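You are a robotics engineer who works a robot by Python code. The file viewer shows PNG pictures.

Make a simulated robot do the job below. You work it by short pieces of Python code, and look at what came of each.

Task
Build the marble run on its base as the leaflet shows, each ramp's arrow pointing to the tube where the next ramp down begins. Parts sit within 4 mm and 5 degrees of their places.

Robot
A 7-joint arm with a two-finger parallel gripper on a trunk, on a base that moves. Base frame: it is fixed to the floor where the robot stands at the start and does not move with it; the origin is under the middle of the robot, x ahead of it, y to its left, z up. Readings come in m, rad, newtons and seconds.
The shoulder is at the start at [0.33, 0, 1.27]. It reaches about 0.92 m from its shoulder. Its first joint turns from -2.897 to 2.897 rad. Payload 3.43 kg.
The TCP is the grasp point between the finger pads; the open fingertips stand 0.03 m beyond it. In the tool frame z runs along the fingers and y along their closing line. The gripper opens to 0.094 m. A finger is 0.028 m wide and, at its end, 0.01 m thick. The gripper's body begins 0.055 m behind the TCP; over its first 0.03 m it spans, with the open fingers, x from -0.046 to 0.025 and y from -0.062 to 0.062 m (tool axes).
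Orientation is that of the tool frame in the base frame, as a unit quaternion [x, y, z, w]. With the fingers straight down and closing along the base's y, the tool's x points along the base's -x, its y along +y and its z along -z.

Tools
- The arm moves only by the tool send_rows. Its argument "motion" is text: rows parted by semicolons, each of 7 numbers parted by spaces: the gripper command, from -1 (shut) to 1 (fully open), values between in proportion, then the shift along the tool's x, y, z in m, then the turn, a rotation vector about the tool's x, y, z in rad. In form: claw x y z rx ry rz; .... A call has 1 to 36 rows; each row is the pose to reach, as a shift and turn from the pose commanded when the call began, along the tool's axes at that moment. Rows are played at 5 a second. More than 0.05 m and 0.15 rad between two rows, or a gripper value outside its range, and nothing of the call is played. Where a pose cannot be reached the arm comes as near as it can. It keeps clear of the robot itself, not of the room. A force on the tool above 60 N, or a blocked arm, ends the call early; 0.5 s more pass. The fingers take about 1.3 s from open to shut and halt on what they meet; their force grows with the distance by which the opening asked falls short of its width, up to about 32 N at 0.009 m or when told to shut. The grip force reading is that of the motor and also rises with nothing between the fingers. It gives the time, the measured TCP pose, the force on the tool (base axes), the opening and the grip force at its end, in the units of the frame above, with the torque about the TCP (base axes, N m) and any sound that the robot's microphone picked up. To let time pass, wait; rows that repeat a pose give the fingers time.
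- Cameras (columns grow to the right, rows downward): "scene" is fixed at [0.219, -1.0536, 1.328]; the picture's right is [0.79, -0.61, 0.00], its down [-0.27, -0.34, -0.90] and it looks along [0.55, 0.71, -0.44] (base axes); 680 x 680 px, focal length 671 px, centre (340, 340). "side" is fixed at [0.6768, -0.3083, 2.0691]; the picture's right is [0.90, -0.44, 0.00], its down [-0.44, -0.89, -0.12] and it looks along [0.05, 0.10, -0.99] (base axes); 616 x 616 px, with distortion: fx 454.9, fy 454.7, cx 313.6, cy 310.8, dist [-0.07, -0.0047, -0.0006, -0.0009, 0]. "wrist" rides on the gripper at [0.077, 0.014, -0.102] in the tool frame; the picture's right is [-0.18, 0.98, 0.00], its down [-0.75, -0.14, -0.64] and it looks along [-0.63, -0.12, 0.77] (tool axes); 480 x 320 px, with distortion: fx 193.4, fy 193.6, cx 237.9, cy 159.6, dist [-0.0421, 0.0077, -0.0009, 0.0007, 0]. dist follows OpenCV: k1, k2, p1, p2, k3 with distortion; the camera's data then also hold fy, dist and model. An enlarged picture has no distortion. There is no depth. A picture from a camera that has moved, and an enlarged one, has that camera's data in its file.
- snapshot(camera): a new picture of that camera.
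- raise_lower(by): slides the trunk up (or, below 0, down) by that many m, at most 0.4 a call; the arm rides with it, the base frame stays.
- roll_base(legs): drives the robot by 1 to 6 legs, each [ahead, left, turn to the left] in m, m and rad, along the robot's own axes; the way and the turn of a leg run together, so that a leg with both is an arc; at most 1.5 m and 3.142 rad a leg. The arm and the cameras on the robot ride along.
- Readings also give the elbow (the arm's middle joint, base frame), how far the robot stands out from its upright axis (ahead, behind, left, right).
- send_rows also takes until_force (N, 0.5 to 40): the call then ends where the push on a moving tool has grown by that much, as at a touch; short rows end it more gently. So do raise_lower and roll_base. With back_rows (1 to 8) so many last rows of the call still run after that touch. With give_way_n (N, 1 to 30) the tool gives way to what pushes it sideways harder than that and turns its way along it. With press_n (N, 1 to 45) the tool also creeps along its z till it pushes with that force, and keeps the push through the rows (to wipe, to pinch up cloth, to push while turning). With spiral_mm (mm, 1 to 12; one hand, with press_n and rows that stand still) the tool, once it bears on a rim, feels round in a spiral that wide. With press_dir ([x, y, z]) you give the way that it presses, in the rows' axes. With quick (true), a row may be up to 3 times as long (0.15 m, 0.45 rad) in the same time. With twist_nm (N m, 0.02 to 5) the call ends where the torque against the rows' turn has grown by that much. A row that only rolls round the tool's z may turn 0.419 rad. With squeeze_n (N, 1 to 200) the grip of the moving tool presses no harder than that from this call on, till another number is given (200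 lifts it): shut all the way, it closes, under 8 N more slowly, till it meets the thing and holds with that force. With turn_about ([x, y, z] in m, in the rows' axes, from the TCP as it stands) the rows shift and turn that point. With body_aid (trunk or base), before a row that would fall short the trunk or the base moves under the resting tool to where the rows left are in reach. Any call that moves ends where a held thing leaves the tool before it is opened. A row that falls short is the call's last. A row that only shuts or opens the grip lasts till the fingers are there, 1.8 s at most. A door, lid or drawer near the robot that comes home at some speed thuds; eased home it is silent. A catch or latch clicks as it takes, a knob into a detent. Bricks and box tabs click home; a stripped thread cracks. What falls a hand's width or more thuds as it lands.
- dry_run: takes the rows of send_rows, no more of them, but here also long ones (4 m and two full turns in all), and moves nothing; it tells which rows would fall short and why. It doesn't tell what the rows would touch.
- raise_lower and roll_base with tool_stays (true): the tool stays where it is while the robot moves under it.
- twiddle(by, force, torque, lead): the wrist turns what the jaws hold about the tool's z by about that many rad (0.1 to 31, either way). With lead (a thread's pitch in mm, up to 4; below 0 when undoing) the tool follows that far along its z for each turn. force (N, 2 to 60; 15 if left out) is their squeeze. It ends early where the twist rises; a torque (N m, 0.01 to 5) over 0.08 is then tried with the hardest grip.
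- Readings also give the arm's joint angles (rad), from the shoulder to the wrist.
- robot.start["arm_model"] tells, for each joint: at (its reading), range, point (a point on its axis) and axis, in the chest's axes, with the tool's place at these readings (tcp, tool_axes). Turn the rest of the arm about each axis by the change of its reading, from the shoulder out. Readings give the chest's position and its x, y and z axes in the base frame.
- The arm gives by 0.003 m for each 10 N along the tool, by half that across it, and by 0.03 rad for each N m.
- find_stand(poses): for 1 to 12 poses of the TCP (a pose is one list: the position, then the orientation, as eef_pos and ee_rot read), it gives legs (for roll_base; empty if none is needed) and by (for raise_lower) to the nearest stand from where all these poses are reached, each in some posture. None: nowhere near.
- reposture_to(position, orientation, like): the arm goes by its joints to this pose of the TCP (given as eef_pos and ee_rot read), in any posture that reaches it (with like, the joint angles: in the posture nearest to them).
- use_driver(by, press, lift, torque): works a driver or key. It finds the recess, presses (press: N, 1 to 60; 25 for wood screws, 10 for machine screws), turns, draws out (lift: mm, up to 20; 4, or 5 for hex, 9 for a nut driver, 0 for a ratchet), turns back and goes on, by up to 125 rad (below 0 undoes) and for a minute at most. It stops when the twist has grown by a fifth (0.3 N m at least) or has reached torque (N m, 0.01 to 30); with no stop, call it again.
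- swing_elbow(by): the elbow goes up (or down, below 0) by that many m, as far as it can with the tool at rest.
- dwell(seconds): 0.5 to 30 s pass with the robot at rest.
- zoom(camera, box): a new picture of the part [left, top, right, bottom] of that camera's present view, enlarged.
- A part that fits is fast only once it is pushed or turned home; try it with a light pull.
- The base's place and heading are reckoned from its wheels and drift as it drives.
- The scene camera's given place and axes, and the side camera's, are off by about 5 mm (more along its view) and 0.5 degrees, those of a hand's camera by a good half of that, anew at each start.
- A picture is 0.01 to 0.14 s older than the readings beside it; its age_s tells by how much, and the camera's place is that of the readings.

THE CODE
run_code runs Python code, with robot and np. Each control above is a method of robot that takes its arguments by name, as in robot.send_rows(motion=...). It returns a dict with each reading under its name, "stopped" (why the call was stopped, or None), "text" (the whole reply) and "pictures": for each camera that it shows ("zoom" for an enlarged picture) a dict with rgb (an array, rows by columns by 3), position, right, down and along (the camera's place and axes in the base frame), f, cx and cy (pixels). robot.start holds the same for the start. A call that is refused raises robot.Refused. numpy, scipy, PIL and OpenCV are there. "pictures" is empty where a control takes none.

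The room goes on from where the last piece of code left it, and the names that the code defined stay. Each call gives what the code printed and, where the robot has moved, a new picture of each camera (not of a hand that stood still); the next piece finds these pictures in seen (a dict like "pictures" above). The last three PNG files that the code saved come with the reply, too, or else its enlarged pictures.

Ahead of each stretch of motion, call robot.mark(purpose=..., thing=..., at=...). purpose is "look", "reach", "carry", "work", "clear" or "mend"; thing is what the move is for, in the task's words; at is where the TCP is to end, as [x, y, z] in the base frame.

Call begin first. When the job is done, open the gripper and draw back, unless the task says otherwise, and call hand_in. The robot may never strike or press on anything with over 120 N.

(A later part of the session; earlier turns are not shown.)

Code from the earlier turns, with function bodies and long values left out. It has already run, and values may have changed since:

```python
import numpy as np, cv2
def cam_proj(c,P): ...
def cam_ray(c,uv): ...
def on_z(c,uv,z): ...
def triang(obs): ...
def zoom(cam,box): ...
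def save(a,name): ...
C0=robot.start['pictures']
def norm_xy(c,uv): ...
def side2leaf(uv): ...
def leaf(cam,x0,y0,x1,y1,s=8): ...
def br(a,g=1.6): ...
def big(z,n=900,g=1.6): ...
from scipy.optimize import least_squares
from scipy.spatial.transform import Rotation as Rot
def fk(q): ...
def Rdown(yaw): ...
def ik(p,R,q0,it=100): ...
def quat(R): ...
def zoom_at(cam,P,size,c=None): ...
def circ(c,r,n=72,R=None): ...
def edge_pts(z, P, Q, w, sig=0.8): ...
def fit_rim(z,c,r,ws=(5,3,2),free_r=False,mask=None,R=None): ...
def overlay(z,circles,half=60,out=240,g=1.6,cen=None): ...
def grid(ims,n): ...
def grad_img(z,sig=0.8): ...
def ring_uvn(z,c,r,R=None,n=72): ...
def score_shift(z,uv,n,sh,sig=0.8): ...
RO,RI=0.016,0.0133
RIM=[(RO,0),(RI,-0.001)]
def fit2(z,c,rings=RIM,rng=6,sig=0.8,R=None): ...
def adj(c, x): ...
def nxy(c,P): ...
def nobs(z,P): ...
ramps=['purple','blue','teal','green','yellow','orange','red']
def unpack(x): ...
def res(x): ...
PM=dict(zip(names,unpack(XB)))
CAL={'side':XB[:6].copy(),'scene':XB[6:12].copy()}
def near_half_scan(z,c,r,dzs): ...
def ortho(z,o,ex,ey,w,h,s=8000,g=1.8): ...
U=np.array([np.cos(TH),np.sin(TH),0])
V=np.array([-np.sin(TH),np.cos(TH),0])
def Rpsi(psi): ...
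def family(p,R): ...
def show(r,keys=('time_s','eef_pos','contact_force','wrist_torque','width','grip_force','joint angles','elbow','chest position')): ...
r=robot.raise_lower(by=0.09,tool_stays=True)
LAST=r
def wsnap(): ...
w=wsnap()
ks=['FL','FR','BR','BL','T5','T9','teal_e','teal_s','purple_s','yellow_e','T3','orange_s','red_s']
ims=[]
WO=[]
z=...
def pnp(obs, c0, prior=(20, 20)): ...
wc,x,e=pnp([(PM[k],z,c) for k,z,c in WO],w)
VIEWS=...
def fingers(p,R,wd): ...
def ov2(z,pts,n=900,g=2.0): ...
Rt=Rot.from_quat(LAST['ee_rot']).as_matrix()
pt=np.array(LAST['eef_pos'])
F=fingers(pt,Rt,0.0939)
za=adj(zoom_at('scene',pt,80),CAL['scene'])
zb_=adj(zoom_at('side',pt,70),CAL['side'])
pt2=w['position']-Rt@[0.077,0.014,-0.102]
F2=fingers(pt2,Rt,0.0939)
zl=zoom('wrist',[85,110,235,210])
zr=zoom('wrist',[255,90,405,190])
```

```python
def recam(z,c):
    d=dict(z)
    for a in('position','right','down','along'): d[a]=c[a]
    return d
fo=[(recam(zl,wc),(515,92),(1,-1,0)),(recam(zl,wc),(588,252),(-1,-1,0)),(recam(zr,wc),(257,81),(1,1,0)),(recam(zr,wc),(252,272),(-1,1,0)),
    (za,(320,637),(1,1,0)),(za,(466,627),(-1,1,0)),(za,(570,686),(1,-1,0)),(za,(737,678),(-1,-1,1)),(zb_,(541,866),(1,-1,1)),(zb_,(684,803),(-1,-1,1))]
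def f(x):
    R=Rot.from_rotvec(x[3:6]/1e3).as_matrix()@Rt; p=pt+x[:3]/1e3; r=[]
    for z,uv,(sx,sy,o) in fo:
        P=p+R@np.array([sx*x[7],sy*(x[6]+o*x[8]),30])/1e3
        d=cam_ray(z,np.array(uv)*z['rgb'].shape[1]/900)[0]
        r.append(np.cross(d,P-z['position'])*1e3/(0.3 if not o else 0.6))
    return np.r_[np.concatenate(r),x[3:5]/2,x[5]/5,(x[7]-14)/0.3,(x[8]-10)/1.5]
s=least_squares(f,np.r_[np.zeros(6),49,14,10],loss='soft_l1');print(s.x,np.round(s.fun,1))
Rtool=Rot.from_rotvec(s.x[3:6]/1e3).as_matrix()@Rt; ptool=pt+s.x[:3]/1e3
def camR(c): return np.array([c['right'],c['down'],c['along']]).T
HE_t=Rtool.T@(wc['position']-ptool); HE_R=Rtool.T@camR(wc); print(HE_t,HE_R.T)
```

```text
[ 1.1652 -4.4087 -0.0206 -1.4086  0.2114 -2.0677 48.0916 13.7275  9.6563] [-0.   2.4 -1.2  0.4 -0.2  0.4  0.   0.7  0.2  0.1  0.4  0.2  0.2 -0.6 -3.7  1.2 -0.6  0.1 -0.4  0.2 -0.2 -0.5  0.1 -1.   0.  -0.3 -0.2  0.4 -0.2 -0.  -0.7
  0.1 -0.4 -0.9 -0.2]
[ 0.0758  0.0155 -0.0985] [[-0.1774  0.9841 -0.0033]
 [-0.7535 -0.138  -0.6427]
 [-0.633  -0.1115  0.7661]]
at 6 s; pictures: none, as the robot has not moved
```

```python
CMD={'p':ptool.copy(),'R':Rdown(-0.002),'g':1.0}
def claw(wd): return float(np.clip(wd/0.047-1,-1,1))
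def cur_psi():
    x=-CMD['R'][:,0]; return np.degrees(np.arctan2(x@V,x@U))
def rows_txt(poses):
    out=[]
    for g,p,R in poses:
        d=CMD['R'].T@(p-CMD['p']); r=Rot.from_matrix(CMD['R'].T@R).as_rotvec()
        out.append(f"{g:.4f} "+" ".join(f"{v:.5f}" for v in np.r_[d,r]))
    return "; ".join(out)
def smooth_poly(pts,rad):
    pts=[np.array(p,float) for p in pts]; out=[pts[0]]
    for i in range(1,len(pts)-1):
        a,b,c=pts[i-1:i+2]; ri=rad[i-1] if np.ndim(rad) else rad
        ri=ri if np.ndim(ri) else (ri,ri)
        la,lc=np.linalg.norm(a-b),np.linalg.norm(c-b)
        ra=min(ri[0],la*(1 if i==1 else .5)); rc=min(ri[1],lc*(1 if i==len(pts)-2 else .5))
        A=b+(a-b)/max(la,1e-9)*ra; Cc=b+(c-b)/max(lc,1e-9)*rc
        for t in np.linspace(0,1,25): out.append((1-t)**2*A+2*t*(1-t)*b+t*t*Cc)
    out.append(pts[-1]); out=np.array(out)
    s=np.r_[0,np.cumsum(np.linalg.norm(np.diff(out,axis=0),axis=1)+1e-9)]
    return out,s
def plan(way,psi=None,g=None,rad=0.06,vmax=0.22,acc=0.3,turn=(0.0,1.0),gspan=(0.0,0.6),R1=None,endslow=0.0):
    # smooth path from the commanded pose through way; the turn and the fingers run along with it
    P,s=smooth_poly([CMD['p']]+list(way),rad); L=s[-1]
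    psi0=cur_psi(); psi=psi0 if psi is None else psi
    Rend=Rpsi(psi) if R1 is None else R1
    dps=np.radians(psi-psi0); res_=Rot.from_matrix(Rend@(Rot.from_euler('z',dps).as_matrix()@CMD['R']).T).as_rotvec()
    ss=np.linspace(0,L,600); t0,t1=[x if x>=0 else L+x for x in turn] if turn!=(0.0,1.0) else (0,L)
    f=np.clip((ss-t0)/(t1-t0),0,1); f=0.5*f+0.5*f*f*(3-2*f)
    v=np.minimum(vmax,np.sqrt(2*acc*np.minimum(ss,L-ss))+0.005)
    if endslow: v=np.minimum(v,0.04+np.maximum(L-ss-endslow*0.3,0)*2.0)
    w=np.abs(np.gradient(f*dps,ss))+1e-9; v=np.minimum(v,0.68/w)
    ds=ss[1]-ss[0]
    for i in range(1,len(v)): v[i]=min(v[i],np.sqrt(v[i-1]**2+2*acc*ds))
    for i in range(len(v)-2,-1,-1): v[i]=min(v[i],np.sqrt(v[i+1]**2+2*acc*ds))
    T=np.r_[0,np.cumsum(ds/(0.5*(v[1:]+v[:-1])))]; n=int(np.ceil(T[-1]/0.2))
    out=[]; g1=CMD['g'] if g is None else g
    for i in range(1,n+1):
        si=np.interp(T[-1]*i/n,T,ss); fi=np.interp(si,ss,f)
        p=np.array([np.interp(si,s,P[:,j]) for j in range(3)])
        R=Rot.from_rotvec(res_*fi).as_matrix()@Rot.from_euler('z',dps*fi).as_matrix()@CMD['R']
        gi=g1 if si/L>=gspan[0] else CMD['g']
        out.append((gi,p,R))
    return out
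LOG=[]
def go(poses,quiet=False,**kw):
    global LAST
    r=robot.send_rows(motion=rows_txt(poses),**kw); LAST=r
    CMD['g'],CMD['p'],CMD['R']=poses[-1][0],poses[-1][1].copy(),poses[-1][2].copy()
    LOG.append((CMD['p'].copy(),CMD['R'].copy(),{k:v for k,v in r.items() if k!='pictures'}))
    if not quiet:
        show(r); ex=[l for l in r['text'].split('\n') if l.split(':')[0] not in('time_s','eef_pos','ee_rot','contact_force','wrist_torque','width','grip_force','joint angles','elbow','trunk travel left (down, up)','robot x, y, heading','stands out','chest position','chest axes')]
        if ex: print('   ',ex)
    return r
def dry(poses): print(len(poses),'rows:',robot.dry_run(motion=rows_txt(poses))['text'])
left=set([f'T{i}' for i in range(1,12)]+ramps+['funnel','cap'])
def outline(k):
    if k in ramps:
        a,b=PM[k+'_s'],PM[k+'_e']; e=(b-a)/0.12; n=np.cross([0,0,1],e); t=np.linspace(0,1,40)[:,None]
        return np.vstack([circ(a,RO),circ(b,RO),a+(b-a)*t+n*0.0115,a+(b-a)*t-n*0.0115])
    return circ(PM[k],0.029 if k=='funnel' else RO)
def centre(k): return (PM[k+'_s']+PM[k+'_e'])/2 if k in ramps else PM[k]
def ramp_psi(k):
    e=PM[k+'_e']-PM[k+'_s']; return np.degrees(np.arctan2(e@V,e@U))
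def room(k,psi,wd,rem,thick=0.013):
    pts=[outline(j) for j in rem if j!=k]
    if not pts: return 99
    q=np.abs((np.vstack(pts)-centre(k))@Rpsi(psi))[:,:2]
    dx=np.maximum(q[:,0]-0.015,0); dy=np.maximum(q[:,1]-(wd/2+0.0015+thick),0)
    return round(np.hypot(dx,dy).min()*1e3,1)
order=['T5','T9','purple','T1','T3','blue','T2','T4','teal','T6','T7','green','T8','T10','yellow','T11','orange','red','funnel','cap']
rem=set(left)
for k in order:
    if k in ramps: print(k,round(ramp_psi(k),1),room(k,ramp_psi(k),0.034,rem))
    else: print(k,{ps:float(room(k,ps,0.068 if k=='funnel' else 0.042,rem)) for ps in(-90,-60,-45,-30,-15,0,15,30,45,60)})
    rem.discard(k)
cs,cd=adj(C0['scene'],CAL['scene']),adj(C0['side'],CAL['side'])
for a,b in[((509,72),(533,236)),((565,80),(545,319)),((503,125),(515,240)),((545,117),(529,300))]:
    p,e=triang([(cs,a),(cd,b)]);print('switch',p@U,p@V,p[2],e)
pre=PM['T5']+[0,0,0.065]
pl=plan([pre+[0,0,0.16],pre],psi=0,g=claw(0.042),rad=[(0.3,0.15)]); dry(pl)
```

```text
T5 {-90: 0.0, -60: 0.0, -45: 0.1, -30: 1.7, -15: 9.4, 0: 17.3, 15: 16.7, 30: 9.1, 45: 3.7, 60: 0.8}
T9 {-90: 1.1, -60: 1.7, -45: 3.6, -30: 8.0, -15: 14.6, 0: 21.6, 15: 16.6, 30: 8.4, 45: 1.0, 60: 0.4}
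purple -5.1 9.1
T1 {-90: 6.3, -60: 4.9, -45: 6.3, -30: 13.3, -15: 21.8, 0: 21.8, 15: 23.5, 30: 25.1, 45: 18.4, 60: 9.8}
T3 {-90: 14.8, -60: 12.7, -45: 12.9, -30: 7.6, -15: 8.6, 0: 10.2, 15: 7.8, 30: 8.4, 45: 14.4, 60: 12.3}
blue -3.2 22.8
T2 {-90: 33.8, -60: 22.9, -45: 17.8, -30: 15.1, -15: 15.1, 0: 17.6, 15: 15.3, 30: 15.0, 45: 17.4, 60: 22.3}
T4 {-90: 18.8, -60: 13.0, -45: 15.4, -30: 13.4, -15: 12.9, 0: 16.6, 15: 17.8, 30: 15.1, 45: 16.5, 60: 22.7}
teal 93.7 12.6
T6 {-90: 9.2, -60: 3.2, -45: 0.0, -30: 0.0, -15: 0.0, 0: 0.0, 15: 0.0, 30: 6.8, 45: 9.1, 60: 10.7}
T7 {-90: 19.2, -60: 3.7, -45: 0.0, -30: 0.0, -15: 0.0, 0: 0.0, 15: 0.0, 30: 0.0, 45: 0.3, 60: 4.3}
green -166.1 41.6
T8 {-90: 9.5, -60: 11.7, -45: 9.7, -30: 4.9, -15: 3.3, 0: 5.9, 15: 4.8, 30: 3.2, 45: 8.3, 60: 16.9}
T10 {-90: 8.9, -60: 0.0, -45: 0.0, -30: 0.0, -15: 0.0, 0: 0.0, 15: 0.0, 30: 6.9, 45: 8.9, 60: 11.5}
yellow -179.3 55.7
T11 {-90: 23.7, -60: 14.5, -45: 6.1, -30: 1.4, -15: 1.2, 0: 3.2, 15: 1.2, 30: 1.0, 45: 6.3, 60: 14.8}
orange -94.7 84.3
red -0.7 64.4
funnel {-90: 300.1, -60: 278.2, -45: 270.2, -30: 265.7, -15: 265.2, 0: 266.6, 15: 264.9, 30: 267.3, 45: 273.5, 60: 282.8}
cap {-90: 99.0, -60: 99.0, -45: 99.0, -30: 99.0, -15: 99.0, 0: 99.0, 15: 99.0, 30: 99.0, 45: 99.0, 60: 99.0}
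switch 1.1832396384765507 0.14939454014515846 1.2438820311360859 [0.0014, 0.0014]
switch 1.1827002618725548 -0.010194131344152133 1.2435565940160043 [0.0014, 0.0014]
switch 1.189395747247765 0.16459022577851626 1.1578749675840392 [0.0005, 0.0005]
switch 1.1853121424060806 0.033393094023931605 1.187315393733253 [0.0011, 0.0011]
14 rows: every row is in reach
at 6 s; pictures: scene, wrist, side
```

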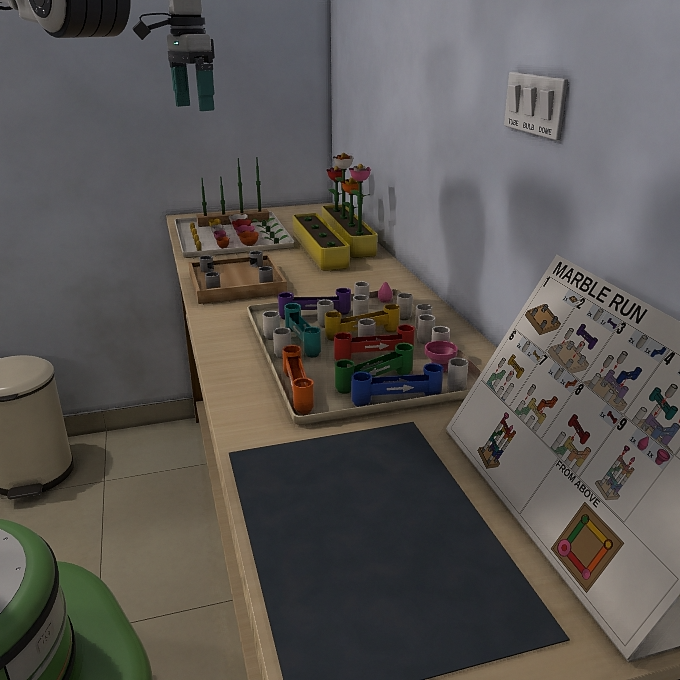

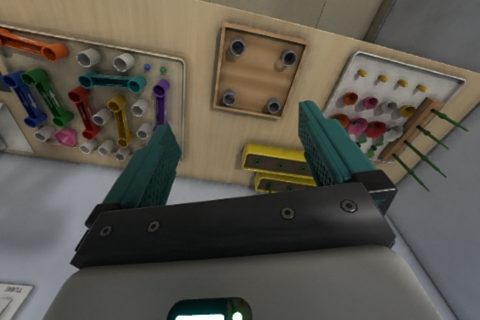

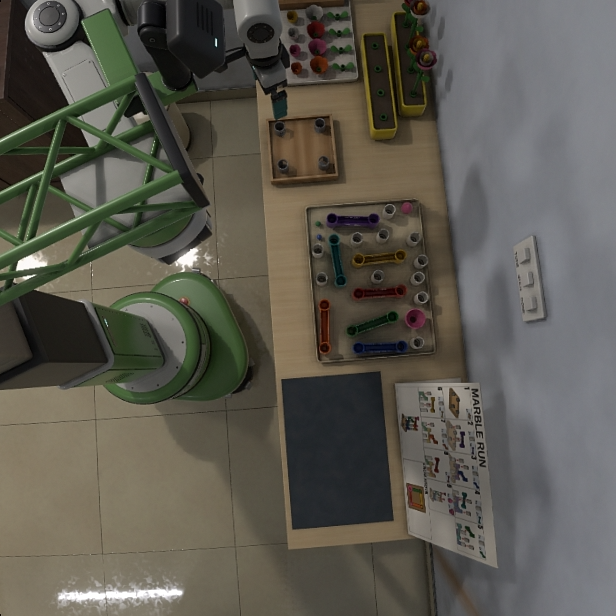

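```python
def mark(purpose,thing,at): robot.mark(purpose=purpose,thing=thing,at=[round(float(x),4) for x in at])
mark('reach','first tube of step 2',PM['T5']+[0,0,0.003])
r=go(pl)
```

```text
stopped: | None | time_s=9.4 | eef_pos=[0.8315, -0.0261, 0.8805] | contact_force=[0.0, -0.3, -0.3] | wrist_torque=[0.0, 0.01, -0.02] | width=0.0418 | grip_force=0.0 | joint angles=[-1.162, 1.075, 2.119, 2.075, -0.864, -1.398, -0.759] | elbow=[0.728, 0.2743, 1.1671] | chest position=[0.5698, -0.0006, 1.3595]
    ["joints allow a turn about the tool's z of: [4.363, -3.142]"]
at 9 s; pictures: scene, wrist, side
```

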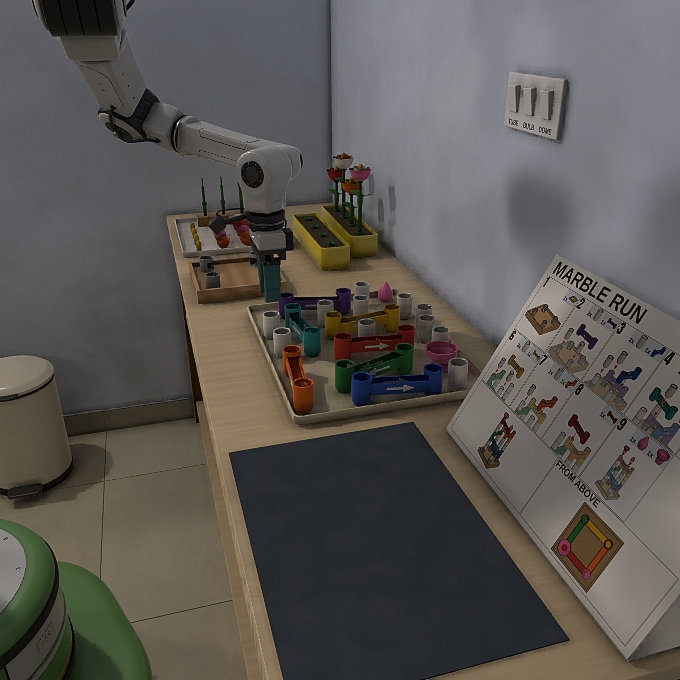

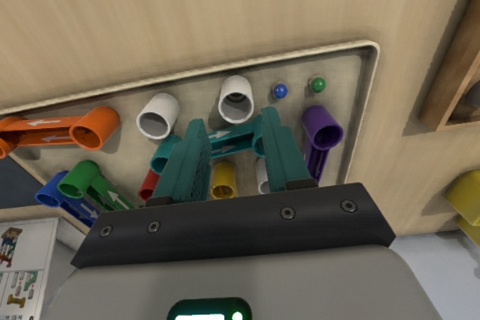

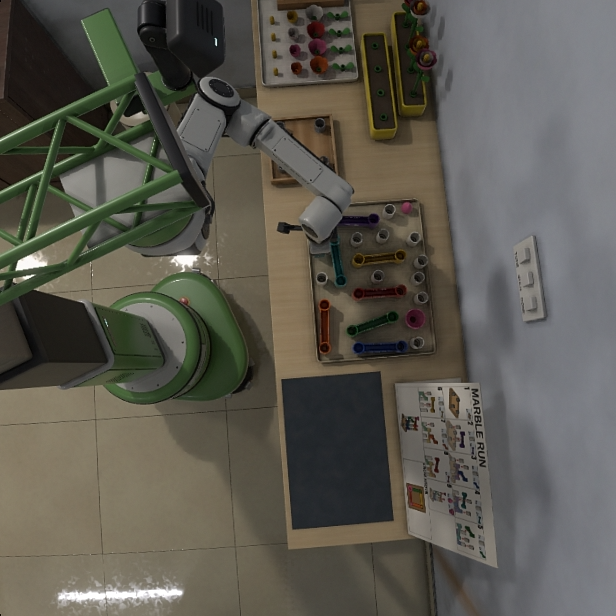

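```python
WINT={a:w[a] for a in('f','fy','cx','cy','dist','rgb')}
def wcam(p,R):
    c=dict(WINT); c['position']=p+R@HE_t; M=R@HE_R; c['right'],c['down'],c['along']=M.T; return c
def tool_of(c):
    R=camR(c)@HE_R.T; return c['position']-R@HE_t,R
def wzoom(c,P,r=RO):
    uv=cam_proj(c,circ(P,r)); ext=uv.max(0)-uv.min(0)
    size=int(np.clip(max(ext[0]*1.3+12,(ext[1]*1.3+12)*1.5),81,300))//3*3
    return recam(zoom_at('wrist',P,size,c),c)
def locate(pts,rng=25,name='w.png',p=None,R=None,store=True,prior=(5,10)):
    c=wcam(CMD['p'] if p is None else p,CMD['R'] if R is None else R); obs=[];ims=[];sc=[]
    for P in pts:
        P=PM[P] if isinstance(P,str) else P
        z=wzoom(c,P); q,s=fit2(z,P,rng=rng,sig=1.0); obs.append((P,z,q)); sc.append(round(s,2))
        uv=cam_proj(z,circ(q,RO))
        ims.append(overlay(z,[circ(q+[0,0,dz],r) for r,dz in RIM],half=0.65*np.ptp(uv,axis=0).max()))
    c2,x,e=pnp(obs,c,prior); p2,R2=tool_of(c2)
    print('scores',sc,'rms',round(e,2),'tool-cmd mm (u,v,z)',np.round(np.array([U,V,[0,0,1]])@(p2-CMD['p'])*1e3,2),'rot mrad',np.round(np.array([U,V,[0,0,1]])@Rot.from_matrix(R2@CMD['R'].T).as_rotvec()*1e3,1))
    if name: save(grid(ims,min(len(ims),7)),name)
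    if store: VIEWS.append(dict(pnp=c2,cmd=(CMD['p'].copy(),CMD['R'].copy()),eef=np.array(LAST['eef_pos']),rot=np.array(LAST['ee_rot']),cam={a:seen['wrist'][a] for a in('position','right','down','along')} if 'wrist' in seen else None))
    return c2,p2,R2
c2,p2,R2=locate(['T5','T9','purple_s','orange_s','yellow_e','green_e'])
print(p2-np.array(LAST['eef_pos']),c2['position']-seen['wrist']['position'],LAST['ee_rot'],quat(CMD['R']))
za=adj(zoom_at('scene',p2+[0,0,-0.03],80),CAL['scene'])
save(np.hstack([ov2(za,fingers(p2,R2,0.0418+0.0025),600),ov2(recam(zoom('wrist',[150,60,330,180]),c2),fingers(p2,R2,0.0418+0.0025),900)]),'a.png')
```

```text
scores [1.09, 1.13, 1.0, 1.06, 1.03, 1.05] rms 0.75 tool-cmd mm (u,v,z) [ 0.75 -0.99  1.42] rot mrad [1.2 2.2 0.3]
[ 0.0001 -0.0057  0.001 ] [ 0.0012 -0.0046  0.0003] [0.18, 0.984, 0.0, 0.002] [0.1807 0.9835 0.     0.    ]
at 9 s; pictures: w.png, a.png
```

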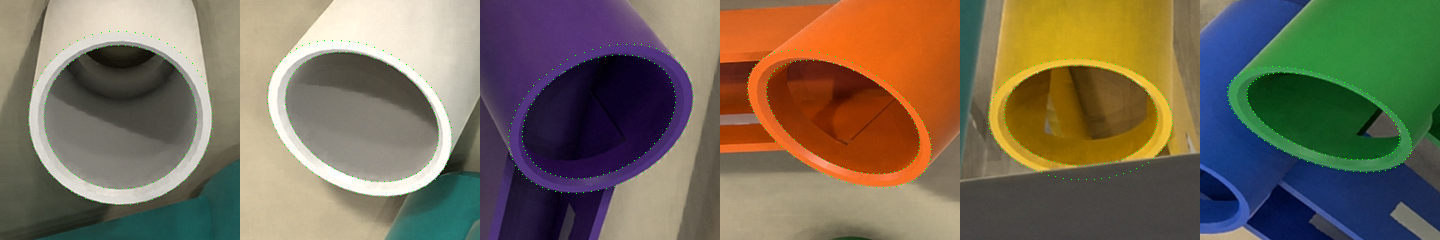

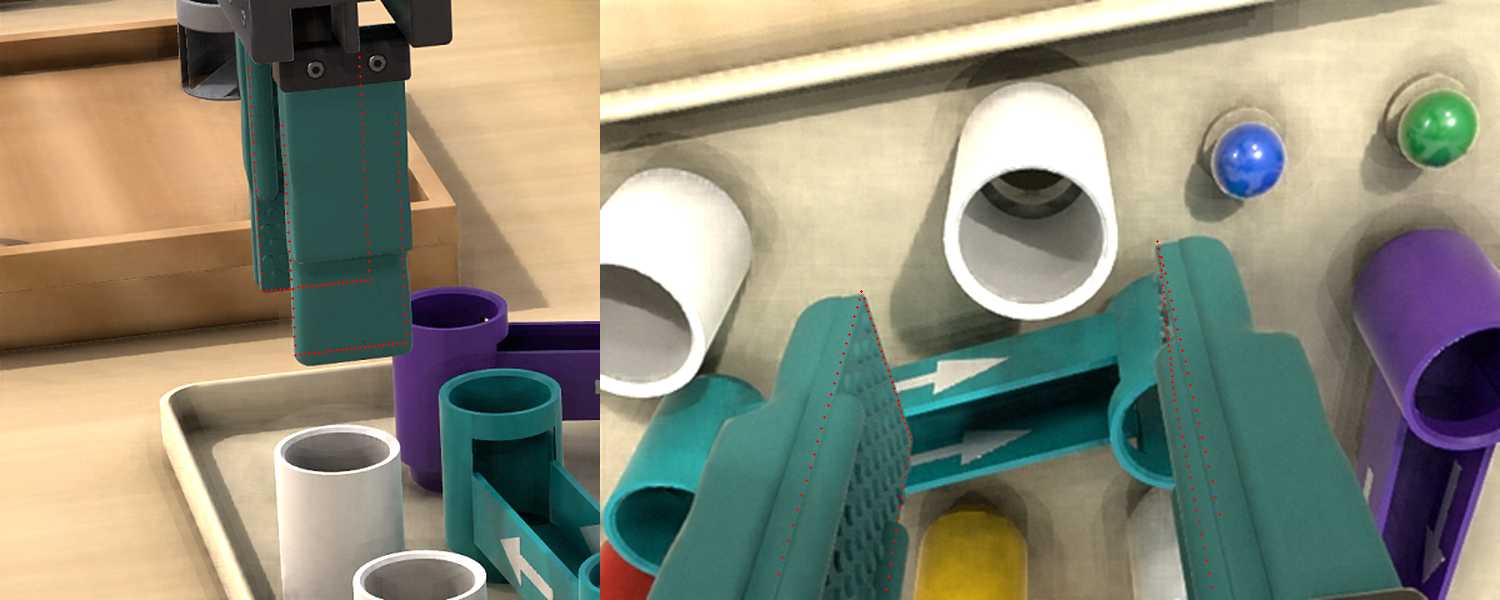

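```python
Zv=np.array([0,0,1.]); UVZ=np.array([U,V,Zv])
CMD['p']=p2.copy()
def hold(g,n=1): return [(g,CMD['p'].copy(),CMD['R'].copy())]*n
gp=PM['T5']+0.003*Zv
pl=plan([gp+0.035*Zv,gp],psi=0,rad=0.02,vmax=0.1)
pl+=[pl[-1],(-1.0,gp,pl[-1][2])]
r=go(pl)
def inhand(offs,rng=20,name='h.png',rings=RIM):
    # offs: expected rim centres in the tool frame; gives the measured ones
    c=wcam(CMD['p'],CMD['R']); out=[];ims=[]
    for o in offs:
        P=CMD['p']+CMD['R']@np.array(o); z=wzoom(c,P,rings[0][0]); q,s=fit2(z,P,rings,rng=rng,sig=1.0)
        out.append(CMD['R'].T@(q-CMD['p'])); print('in hand',np.round(out[-1]*1e3,2),round(s,2))
        uv=cam_proj(z,circ(q,rings[0][0]))
        ims.append(overlay(z,[circ(q+[0,0,dz],r) for r,dz in rings],half=0.65*np.ptp(uv,axis=0).max(),out=400,g=1.0))
    if name: save(np.hstack(ims),name)
    return out
c3,p3,R3=locate(['T9','purple_s','orange_s'],store=False)
inhand([(0,0,0.003)])
```

```text
stopped: | None | time_s=12.0 | eef_pos=[0.8312, -0.024, 0.8169] | contact_force=[-0.1, 0.0, 1.1] | wrist_torque=[0.0, -0.03, -0.03] | width=0.0309 | grip_force=32.1 | joint angles=[-1.159, 1.009, 2.211, 1.916, -0.789, -1.271, -0.714] | elbow=[0.7176, 0.2645, 1.1459] | chest position=[0.5694, -0.0003, 1.3616]
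    ['mean force: [0.23, -0.15, 0.38]', "joints allow a turn about the tool's z of: [4.189, -3.142]"]
scores [0.99, 0.61, 0.99] rms 0.19 tool-cmd mm (u,v,z) [-1.18  0.7   0.02] rot mrad [ 1.7  9.4 -0.2]
in hand [-0.64 -0.18  3.  ] 0.74
at 12 s; pictures: scene, wrist, side, w.png, h.png
```

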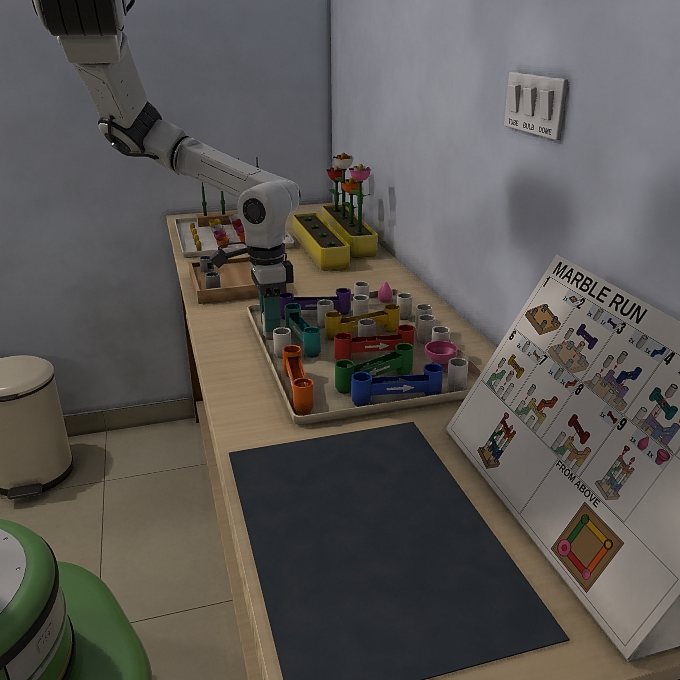

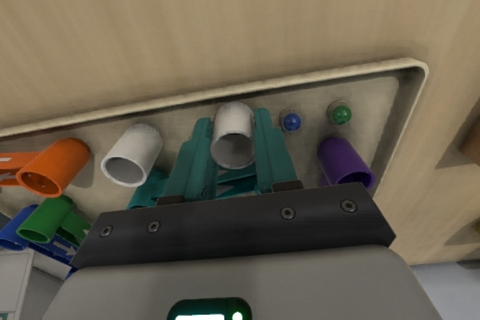

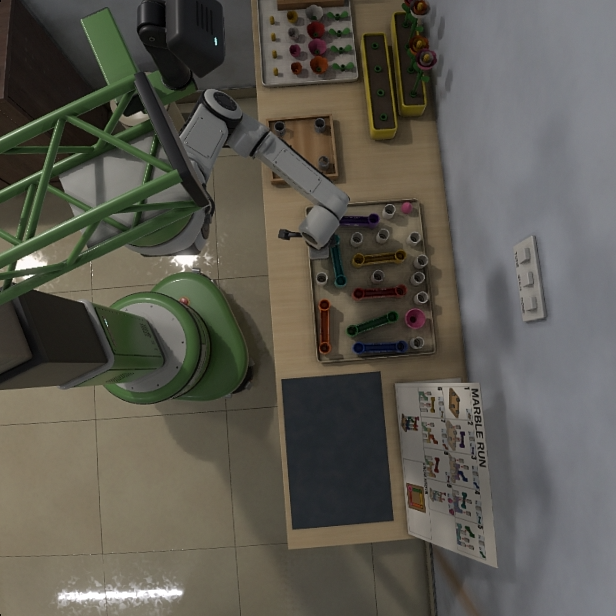

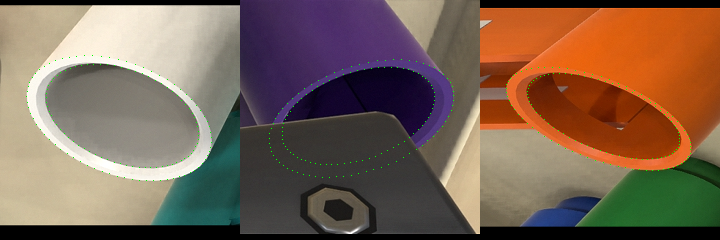

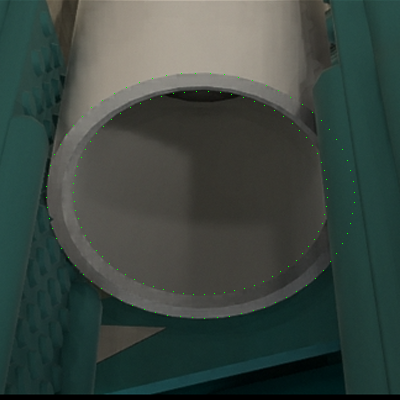

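```python
LV=0.042
def sock(col,level): return PM[col]+Zv*LV*(level-1)   # top of the socket that takes the part of that level
seat=sock('FL',1)+Zv*(LV+0.003)
mark('carry','first tube of step 2',seat)
pre=seat+Zv*0.020
a=CMD['p'].copy();a[2]=0.935; b=pre.copy();b[2]=0.935
pl=plan([a,b,pre],psi=0,rad=[(0.05,0.08),(0.08,0.04)])
r=go(pl)
c=wcam(CMD['p'],CMD['R'])
z=adj(zoom_at('scene',sock('FL',1)+Zv*0.02,60),CAL['scene'])
top=CMD['p']-0.003*Zv
pts=np.vstack([circ(top-LV*Zv,RO),circ(top-0.05*Zv,0.0125),circ(sock('FL',1),RO)])
save(np.hstack([ov2(z,pts,600),ov2(recam(zoom('wrist',[172,70,292,150]),c),pts,900,1.2)]),'a.png')
```

```text
stopped: | None | time_s=15.7 | eef_pos=[0.8933, 0.3626, 0.8762] | contact_force=[-0.2, 0.7, -0.5] | wrist_torque=[-0.02, 0.04, 0.01] | width=0.0309 | grip_force=31.9 | joint angles=[-1.555, 1.309, 2.044, 1.318, -1.408, -1.056, 0.49] | elbow=[0.609, 0.3517, 1.249] | chest position=[0.5694, -0.0002, 1.3618]
    ["joints allow a turn about the tool's z of: [2.443, -4.014]"]
at 16 s; pictures: scene, wrist, side, a.png
```

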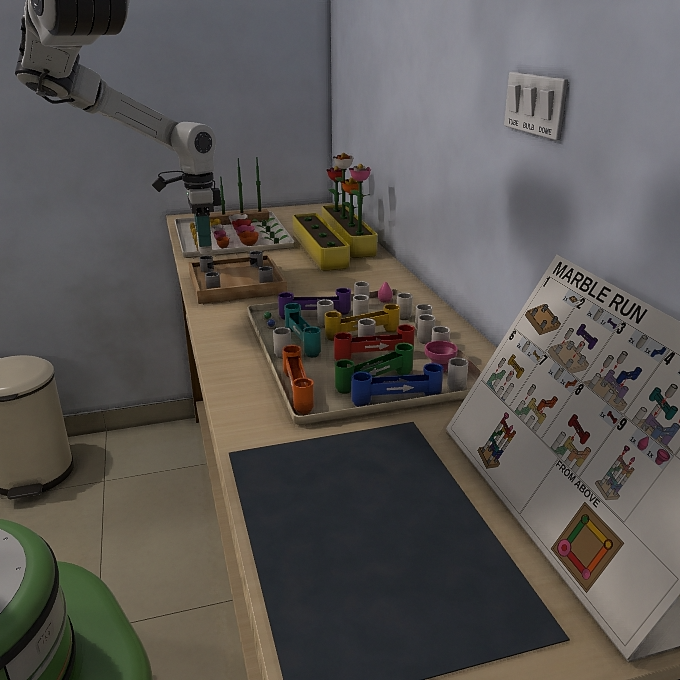

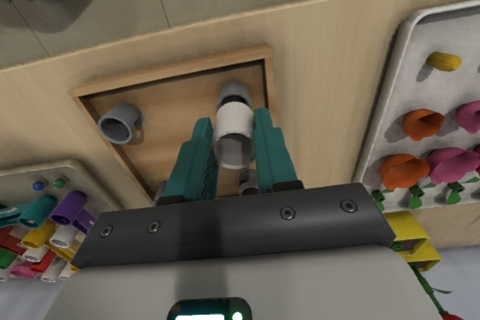

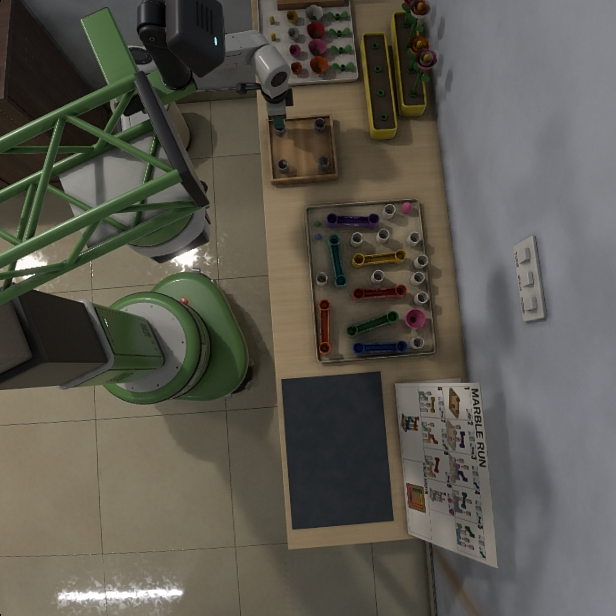

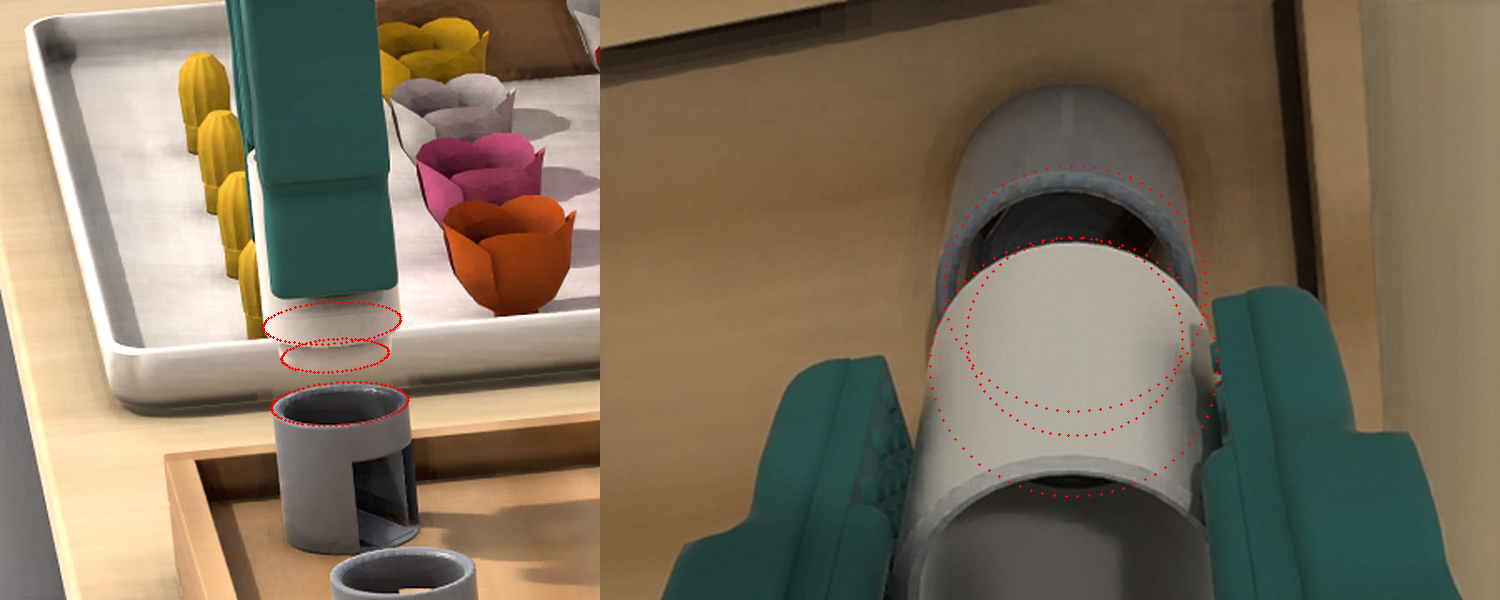

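```python
def fit3(z,c,rings,keep,rng=15,sig=1.0,n=120):
    # like fit2, but only with the ring points that keep(points, centre) lets through
    c=np.array(c,float)
    for rg,st in((rng,max(0.5,rng/30)),(1.0,0.1)):
        UVs=[];Ns=[];Ps=[]
        for r,dz in rings:
            P=circ(c+Zv*dz,r,n); m=keep(P,c); uv,nn=ring_uvn(z,c+Zv*dz,r,n=n); UVs.append(uv[m]);Ns.append(nn[m]);Ps.append(P[m])
        a=np.arange(-rg,rg+1e-6,st); sh=np.stack(np.meshgrid(a,a),-1).reshape(-1,2)
        s=score_shift(z,np.vstack(UVs),np.vstack(Ns),sh,sig); j=np.argmax(s)
        c2=on_z(z,cam_proj(z,c)+sh[j],c[2])[0]; Ps=np.vstack(Ps)+c2-c; c=c2
    return c,float(s[j]),Ps
def near(xmin): return lambda P,c: (P-c)@CMD['R'][:,0]>xmin
def align(S,top_off=(0,0,0.003),body=LV,rng=18,xs=0.005,xh=0.003):
    c=wcam(CMD['p'],CMD['R']); sh=CMD['p']+CMD['R']@np.array(top_off)-body*Zv
    z=recam(zoom_at('wrist',(S+sh)/2+CMD['R'][:,0]*0.004,84,c),c)
    a,sa,Pa=fit3(z,S,RIM,near(xs),rng); b,sb,Pb=fit3(z,sh,[(RO,0)],near(xh),rng)
    print('socket seen',np.round(UVZ@(a-S)*1e3,2),round(sa,2),'shoulder seen',np.round(UVZ@(b-sh)*1e3,2),round(sb,2),'-> move',np.round(UVZ@(a-b)*1e3,2))
    return (a-b)*[1,1,0],ov2(z,np.vstack([Pa,Pb]),720,1.2),a,b
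d,im,a,b=align(sock('FL',1)); save(im,'a.png')
c3,p3,R3=locate(['FR','purple_s','teal_e','yellow_e'],store=True)
inhand([(0,0,0.003)])
```

```text
socket seen [ 0.42 -1.24  0.  ] 0.82 shoulder seen [ 0.5  -0.18  0.  ] 1.54 -> move [ -0.08  -1.05 -20.  ]
scores [0.92, 1.01, 0.99, 1.11] rms 0.54 tool-cmd mm (u,v,z) [ 0.72  0.67 -2.77] rot mrad [-6.6  5.7  1. ]
in hand [-0.63 -0.07  3.  ] 0.68
at 16 s; pictures: a.png, w.png, h.png
```

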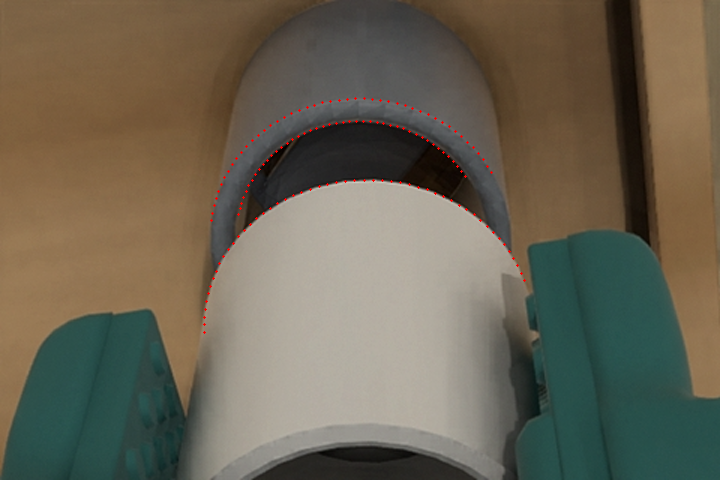

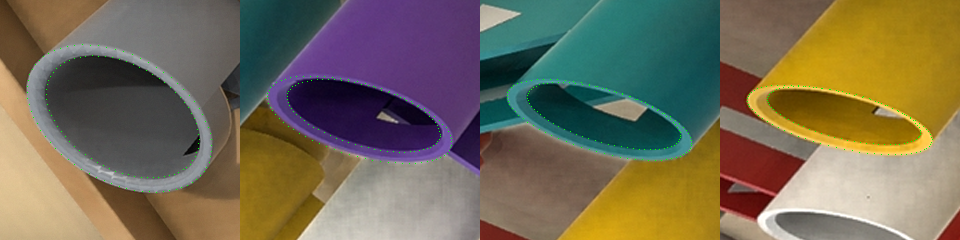

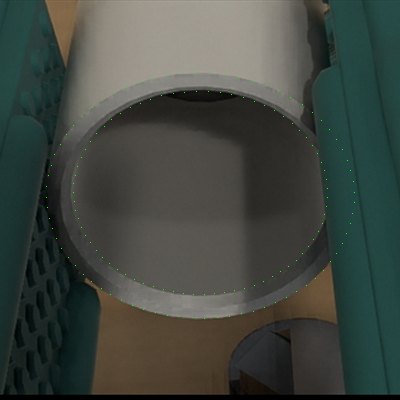

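```python
def line(targets):
    return [(CMD['g'],np.array(t,float),CMD['R'].copy()) for t in targets]
s0=CMD['p']+d; s0[2]=seat[2]
mark('work','first tube of step 2',s0)
r=go(line([s0+Zv*h for h in(0.016,0.012,0.009,0.006,0.003,0.0,-0.0015,-0.003,-0.003,-0.003,-0.003)]),until_force=25)
print(r['text'])
z=adj(zoom_at('scene',sock('FL',1)+Zv*0.02,60),CAL['scene'])
save(np.hstack([big(z,600,2),big(zoom('wrist',[172,70,292,150]),900,1.2)]),'a.png')
```

```text
stopped: | None | time_s=18.0 | eef_pos=[0.8922, 0.3618, 0.8563] | contact_force=[0.1, -0.8, 9.2] | wrist_torque=[-0.03, 0.0, -0.01] | width=0.0309 | grip_force=31.7 | joint angles=[-1.546, 1.271, 2.051, 1.276, -1.391, -1.037, 0.51] | elbow=[0.6107, 0.3465, 1.2357] | chest position=[0.5692, -0.0004, 1.3619]
    ['mean force: [-0.53, -1.64, 9.37]', "joints allow a turn about the tool's z of: [2.443, -4.014]"]
time_s: 18.0
eef_pos: [0.8922, 0.3618, 0.8563]
ee_rot: [0.18, 0.984, -0.001, 0.003]
contact_force: [0.1, -0.8, 9.2]
mean force: [-0.53, -1.64, 9.37]
wrist_torque: [-0.03, 0.0, -0.01]
width: 0.0309
grip_force: 31.7
joint angles: [-1.546, 1.271, 2.051, 1.276, -1.391, -1.037, 0.51]
elbow: [0.6107, 0.3465, 1.2357]
joints allow a turn about the tool's z of: [2.443, -4.014]
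trunk travel left (down, up): [-0.556, 0.054]
robot x, y, heading: [0.2405, 0.0034, -0.002]
stands out: [0.702, 0.45, 0.469, 0.29]
chest position: [0.5692, -0.0004, 1.3619]
chest axes: [[1.0, -0.0006, 0.0001], [0.0006, 1.0, 0.0], [-0.0001, 0.0, 1.0]]
at 18 s; pictures: scene, wrist, side, a.png
```

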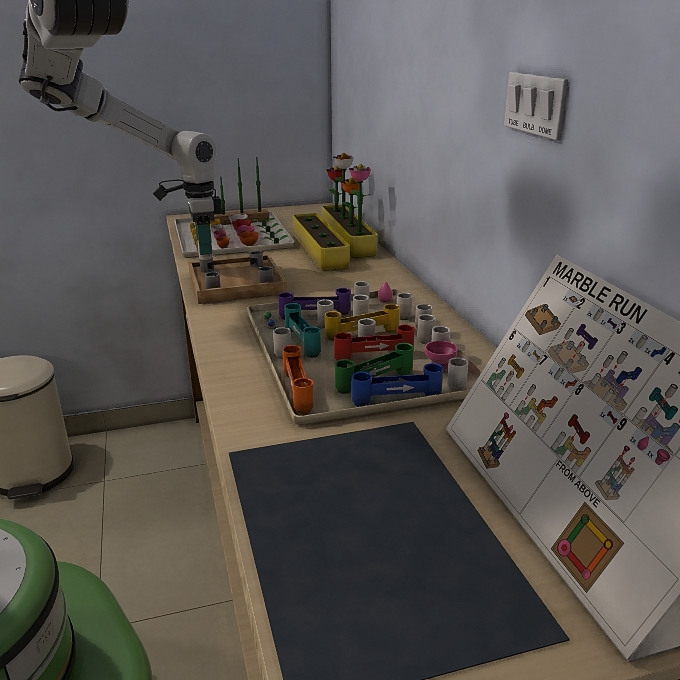

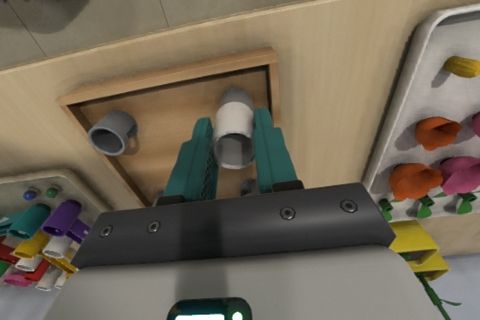

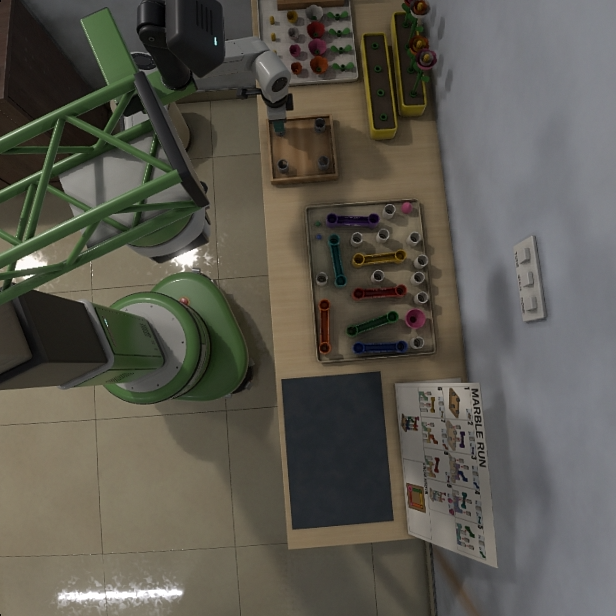

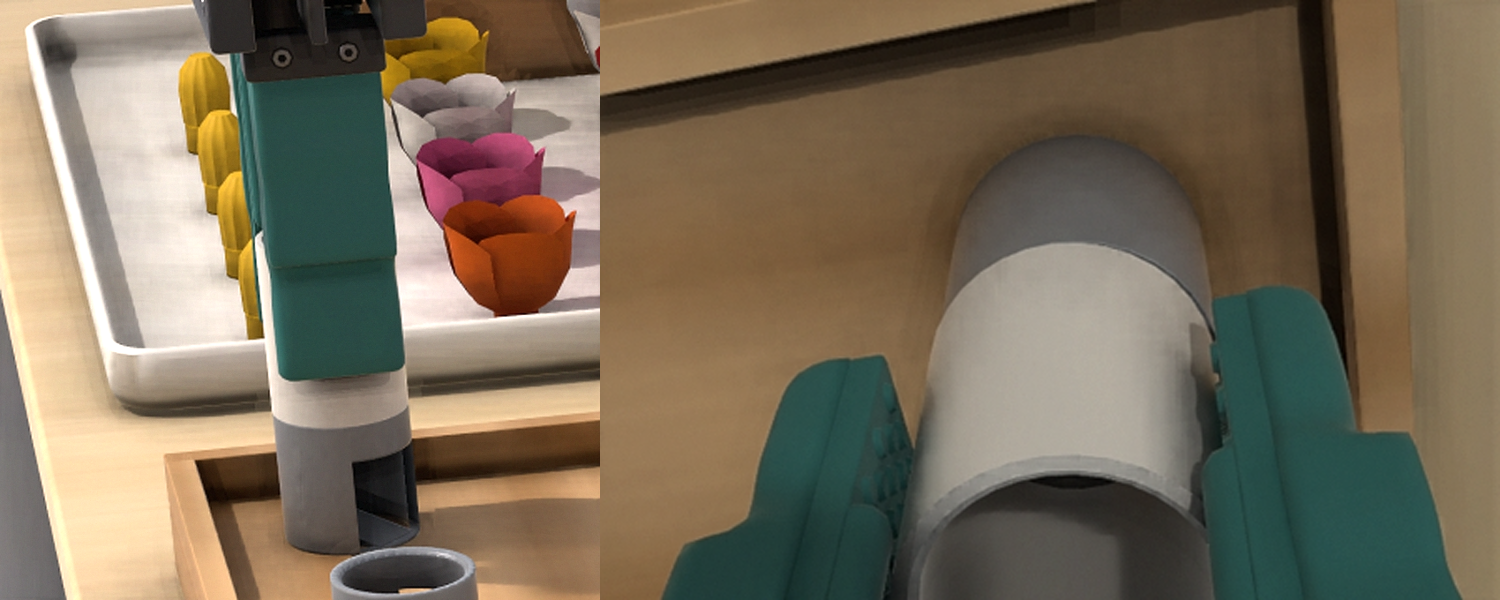

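```python
r=go(line([s0+Zv*h for h in(-0.001,0.001,0.001,0.001,0.001,0.001)]))
z=adj(zoom_at('scene',sock('FL',1)+Zv*0.0,60),CAL['scene'])
save(np.hstack([big(z,600,2),big(zoom('wrist',[172,70,292,150]),900,1.2)]),'a.png')
```

```text
stopped: | None | time_s=19.3 | eef_pos=[0.8934, 0.3609, 0.8584] | contact_force=[0.3, -0.6, -0.4] | wrist_torque=[-0.01, -0.01, 0.0] | width=0.0309 | grip_force=32.0 | joint angles=[-1.546, 1.271, 2.049, 1.278, -1.389, -1.04, 0.506] | elbow=[0.6132, 0.3502, 1.2348] | chest position=[0.5694, -0.0002, 1.3618]
    ['mean force: [0.29, 0.13, -0.09]', "joints allow a turn about the tool's z of: [2.443, -4.014]"]
at 19 s; pictures: scene, wrist, side, a.png
```

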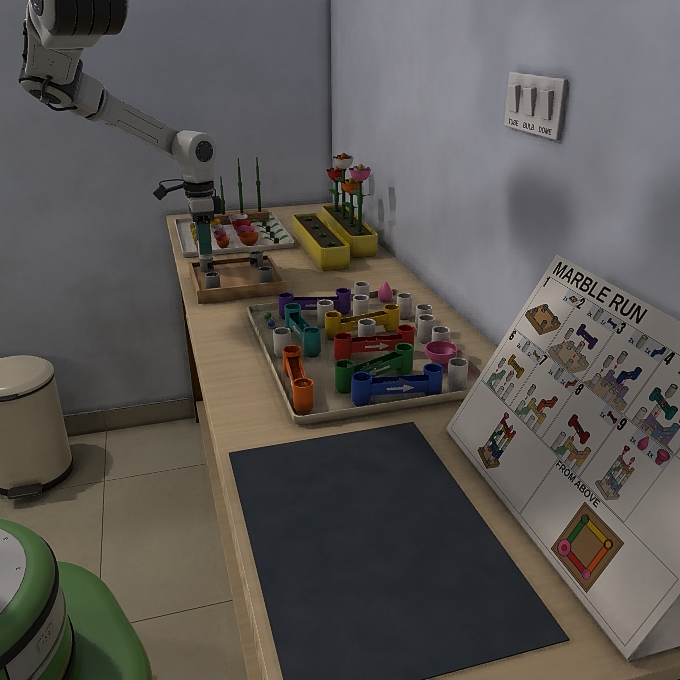

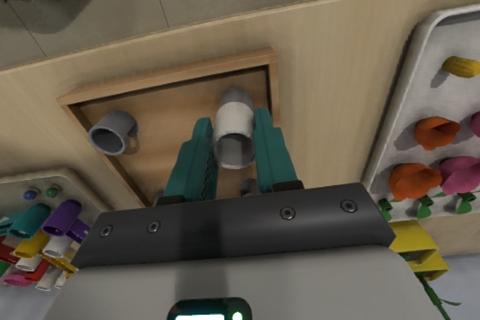

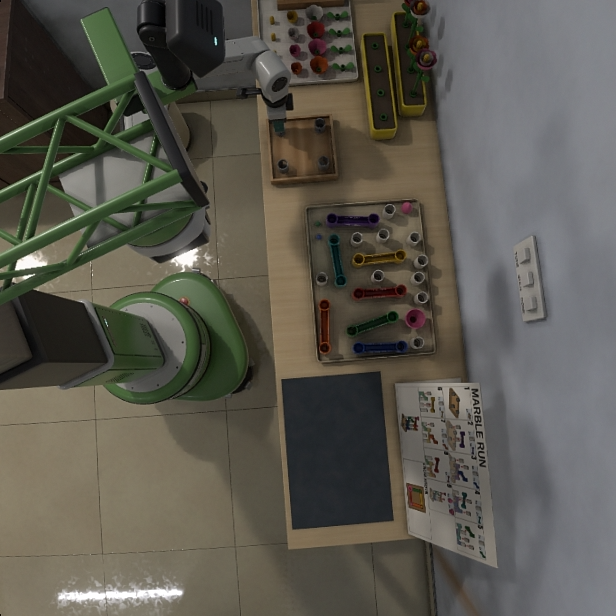

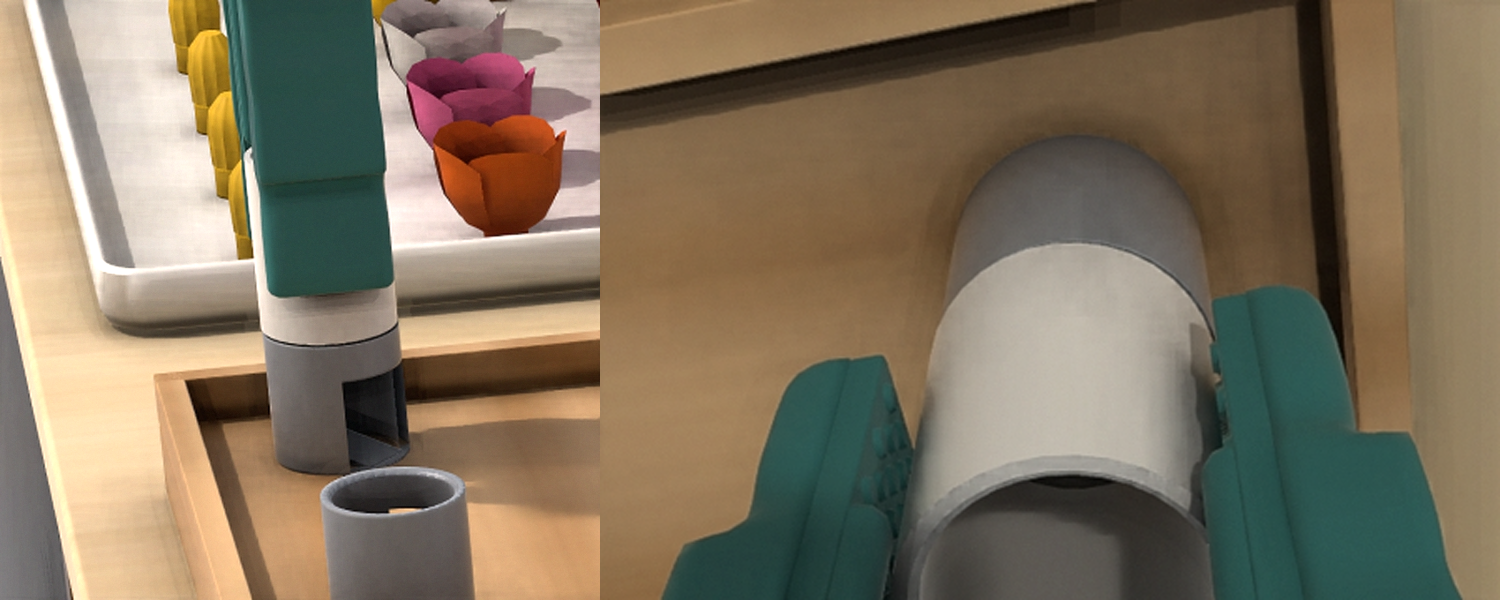

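```python
mark('work','first tube of step 2',s0)
r=go(line([s0+Zv*h for h in(0.005,0.009,0.011,0.011,0.008,0.004,0.001,-0.002,-0.0045,-0.0065,-0.0065,-0.0065,-0.0065,-0.0065)]),until_force=35)
z=adj(zoom_at('scene',sock('FL',1)+Zv*0.0,60),CAL['scene']); ia=big(z,600,2)
inhand([(0,0,0.003)],name=None)
r=go(line([s0+Zv*h for h in(-0.003,0.0,0.001,0.001,0.001,0.001,0.001)]))
z=adj(zoom_at('scene',sock('FL',1)+Zv*0.0,60),CAL['scene'])
inhand([(0,0,0.003)],name=None)
save(np.hstack([ia,big(z,600,2)]),'a.png')
```

```text
stopped: | None | time_s=22.3 | eef_pos=[0.8938, 0.3612, 0.8563] | contact_force=[-3.8, -2.5, 17.3] | wrist_torque=[-0.04, 0.09, -0.03] | width=0.0309 | grip_force=32.3 | joint angles=[-1.541, 1.276, 2.058, 1.271, -1.401, -1.031, 0.51] | elbow=[0.6142, 0.3477, 1.2338] | chest position=[0.5689, -0.0005, 1.3619]
    ['mean force: [-3.49, -1.93, 16.92]', "joints allow a turn about the tool's z of: [2.443, -4.014]"]
in hand [-0.63 -0.26  3.  ] 0.69
stopped: | None | time_s=23.8 | eef_pos=[0.8922, 0.3616, 0.8579] | contact_force=[0.1, 1.0, -0.5] | wrist_torque=[0.0, 0.03, 0.0] | width=0.0309 | grip_force=31.7 | joint angles=[-1.543, 1.278, 2.056, 1.278, -1.398, -1.033, 0.506] | elbow=[0.6125, 0.3484, 1.2372] | chest position=[0.5694, -0.0002, 1.3617]
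    ['mean force: [-0.15, 0.0, -0.1]', "joints allow a turn about the tool's z of: [2.443, -4.014]"]
in hand [-0.63 -0.26  3.  ] 0.7
at 24 s; pictures: scene, wrist, side, a.png
```

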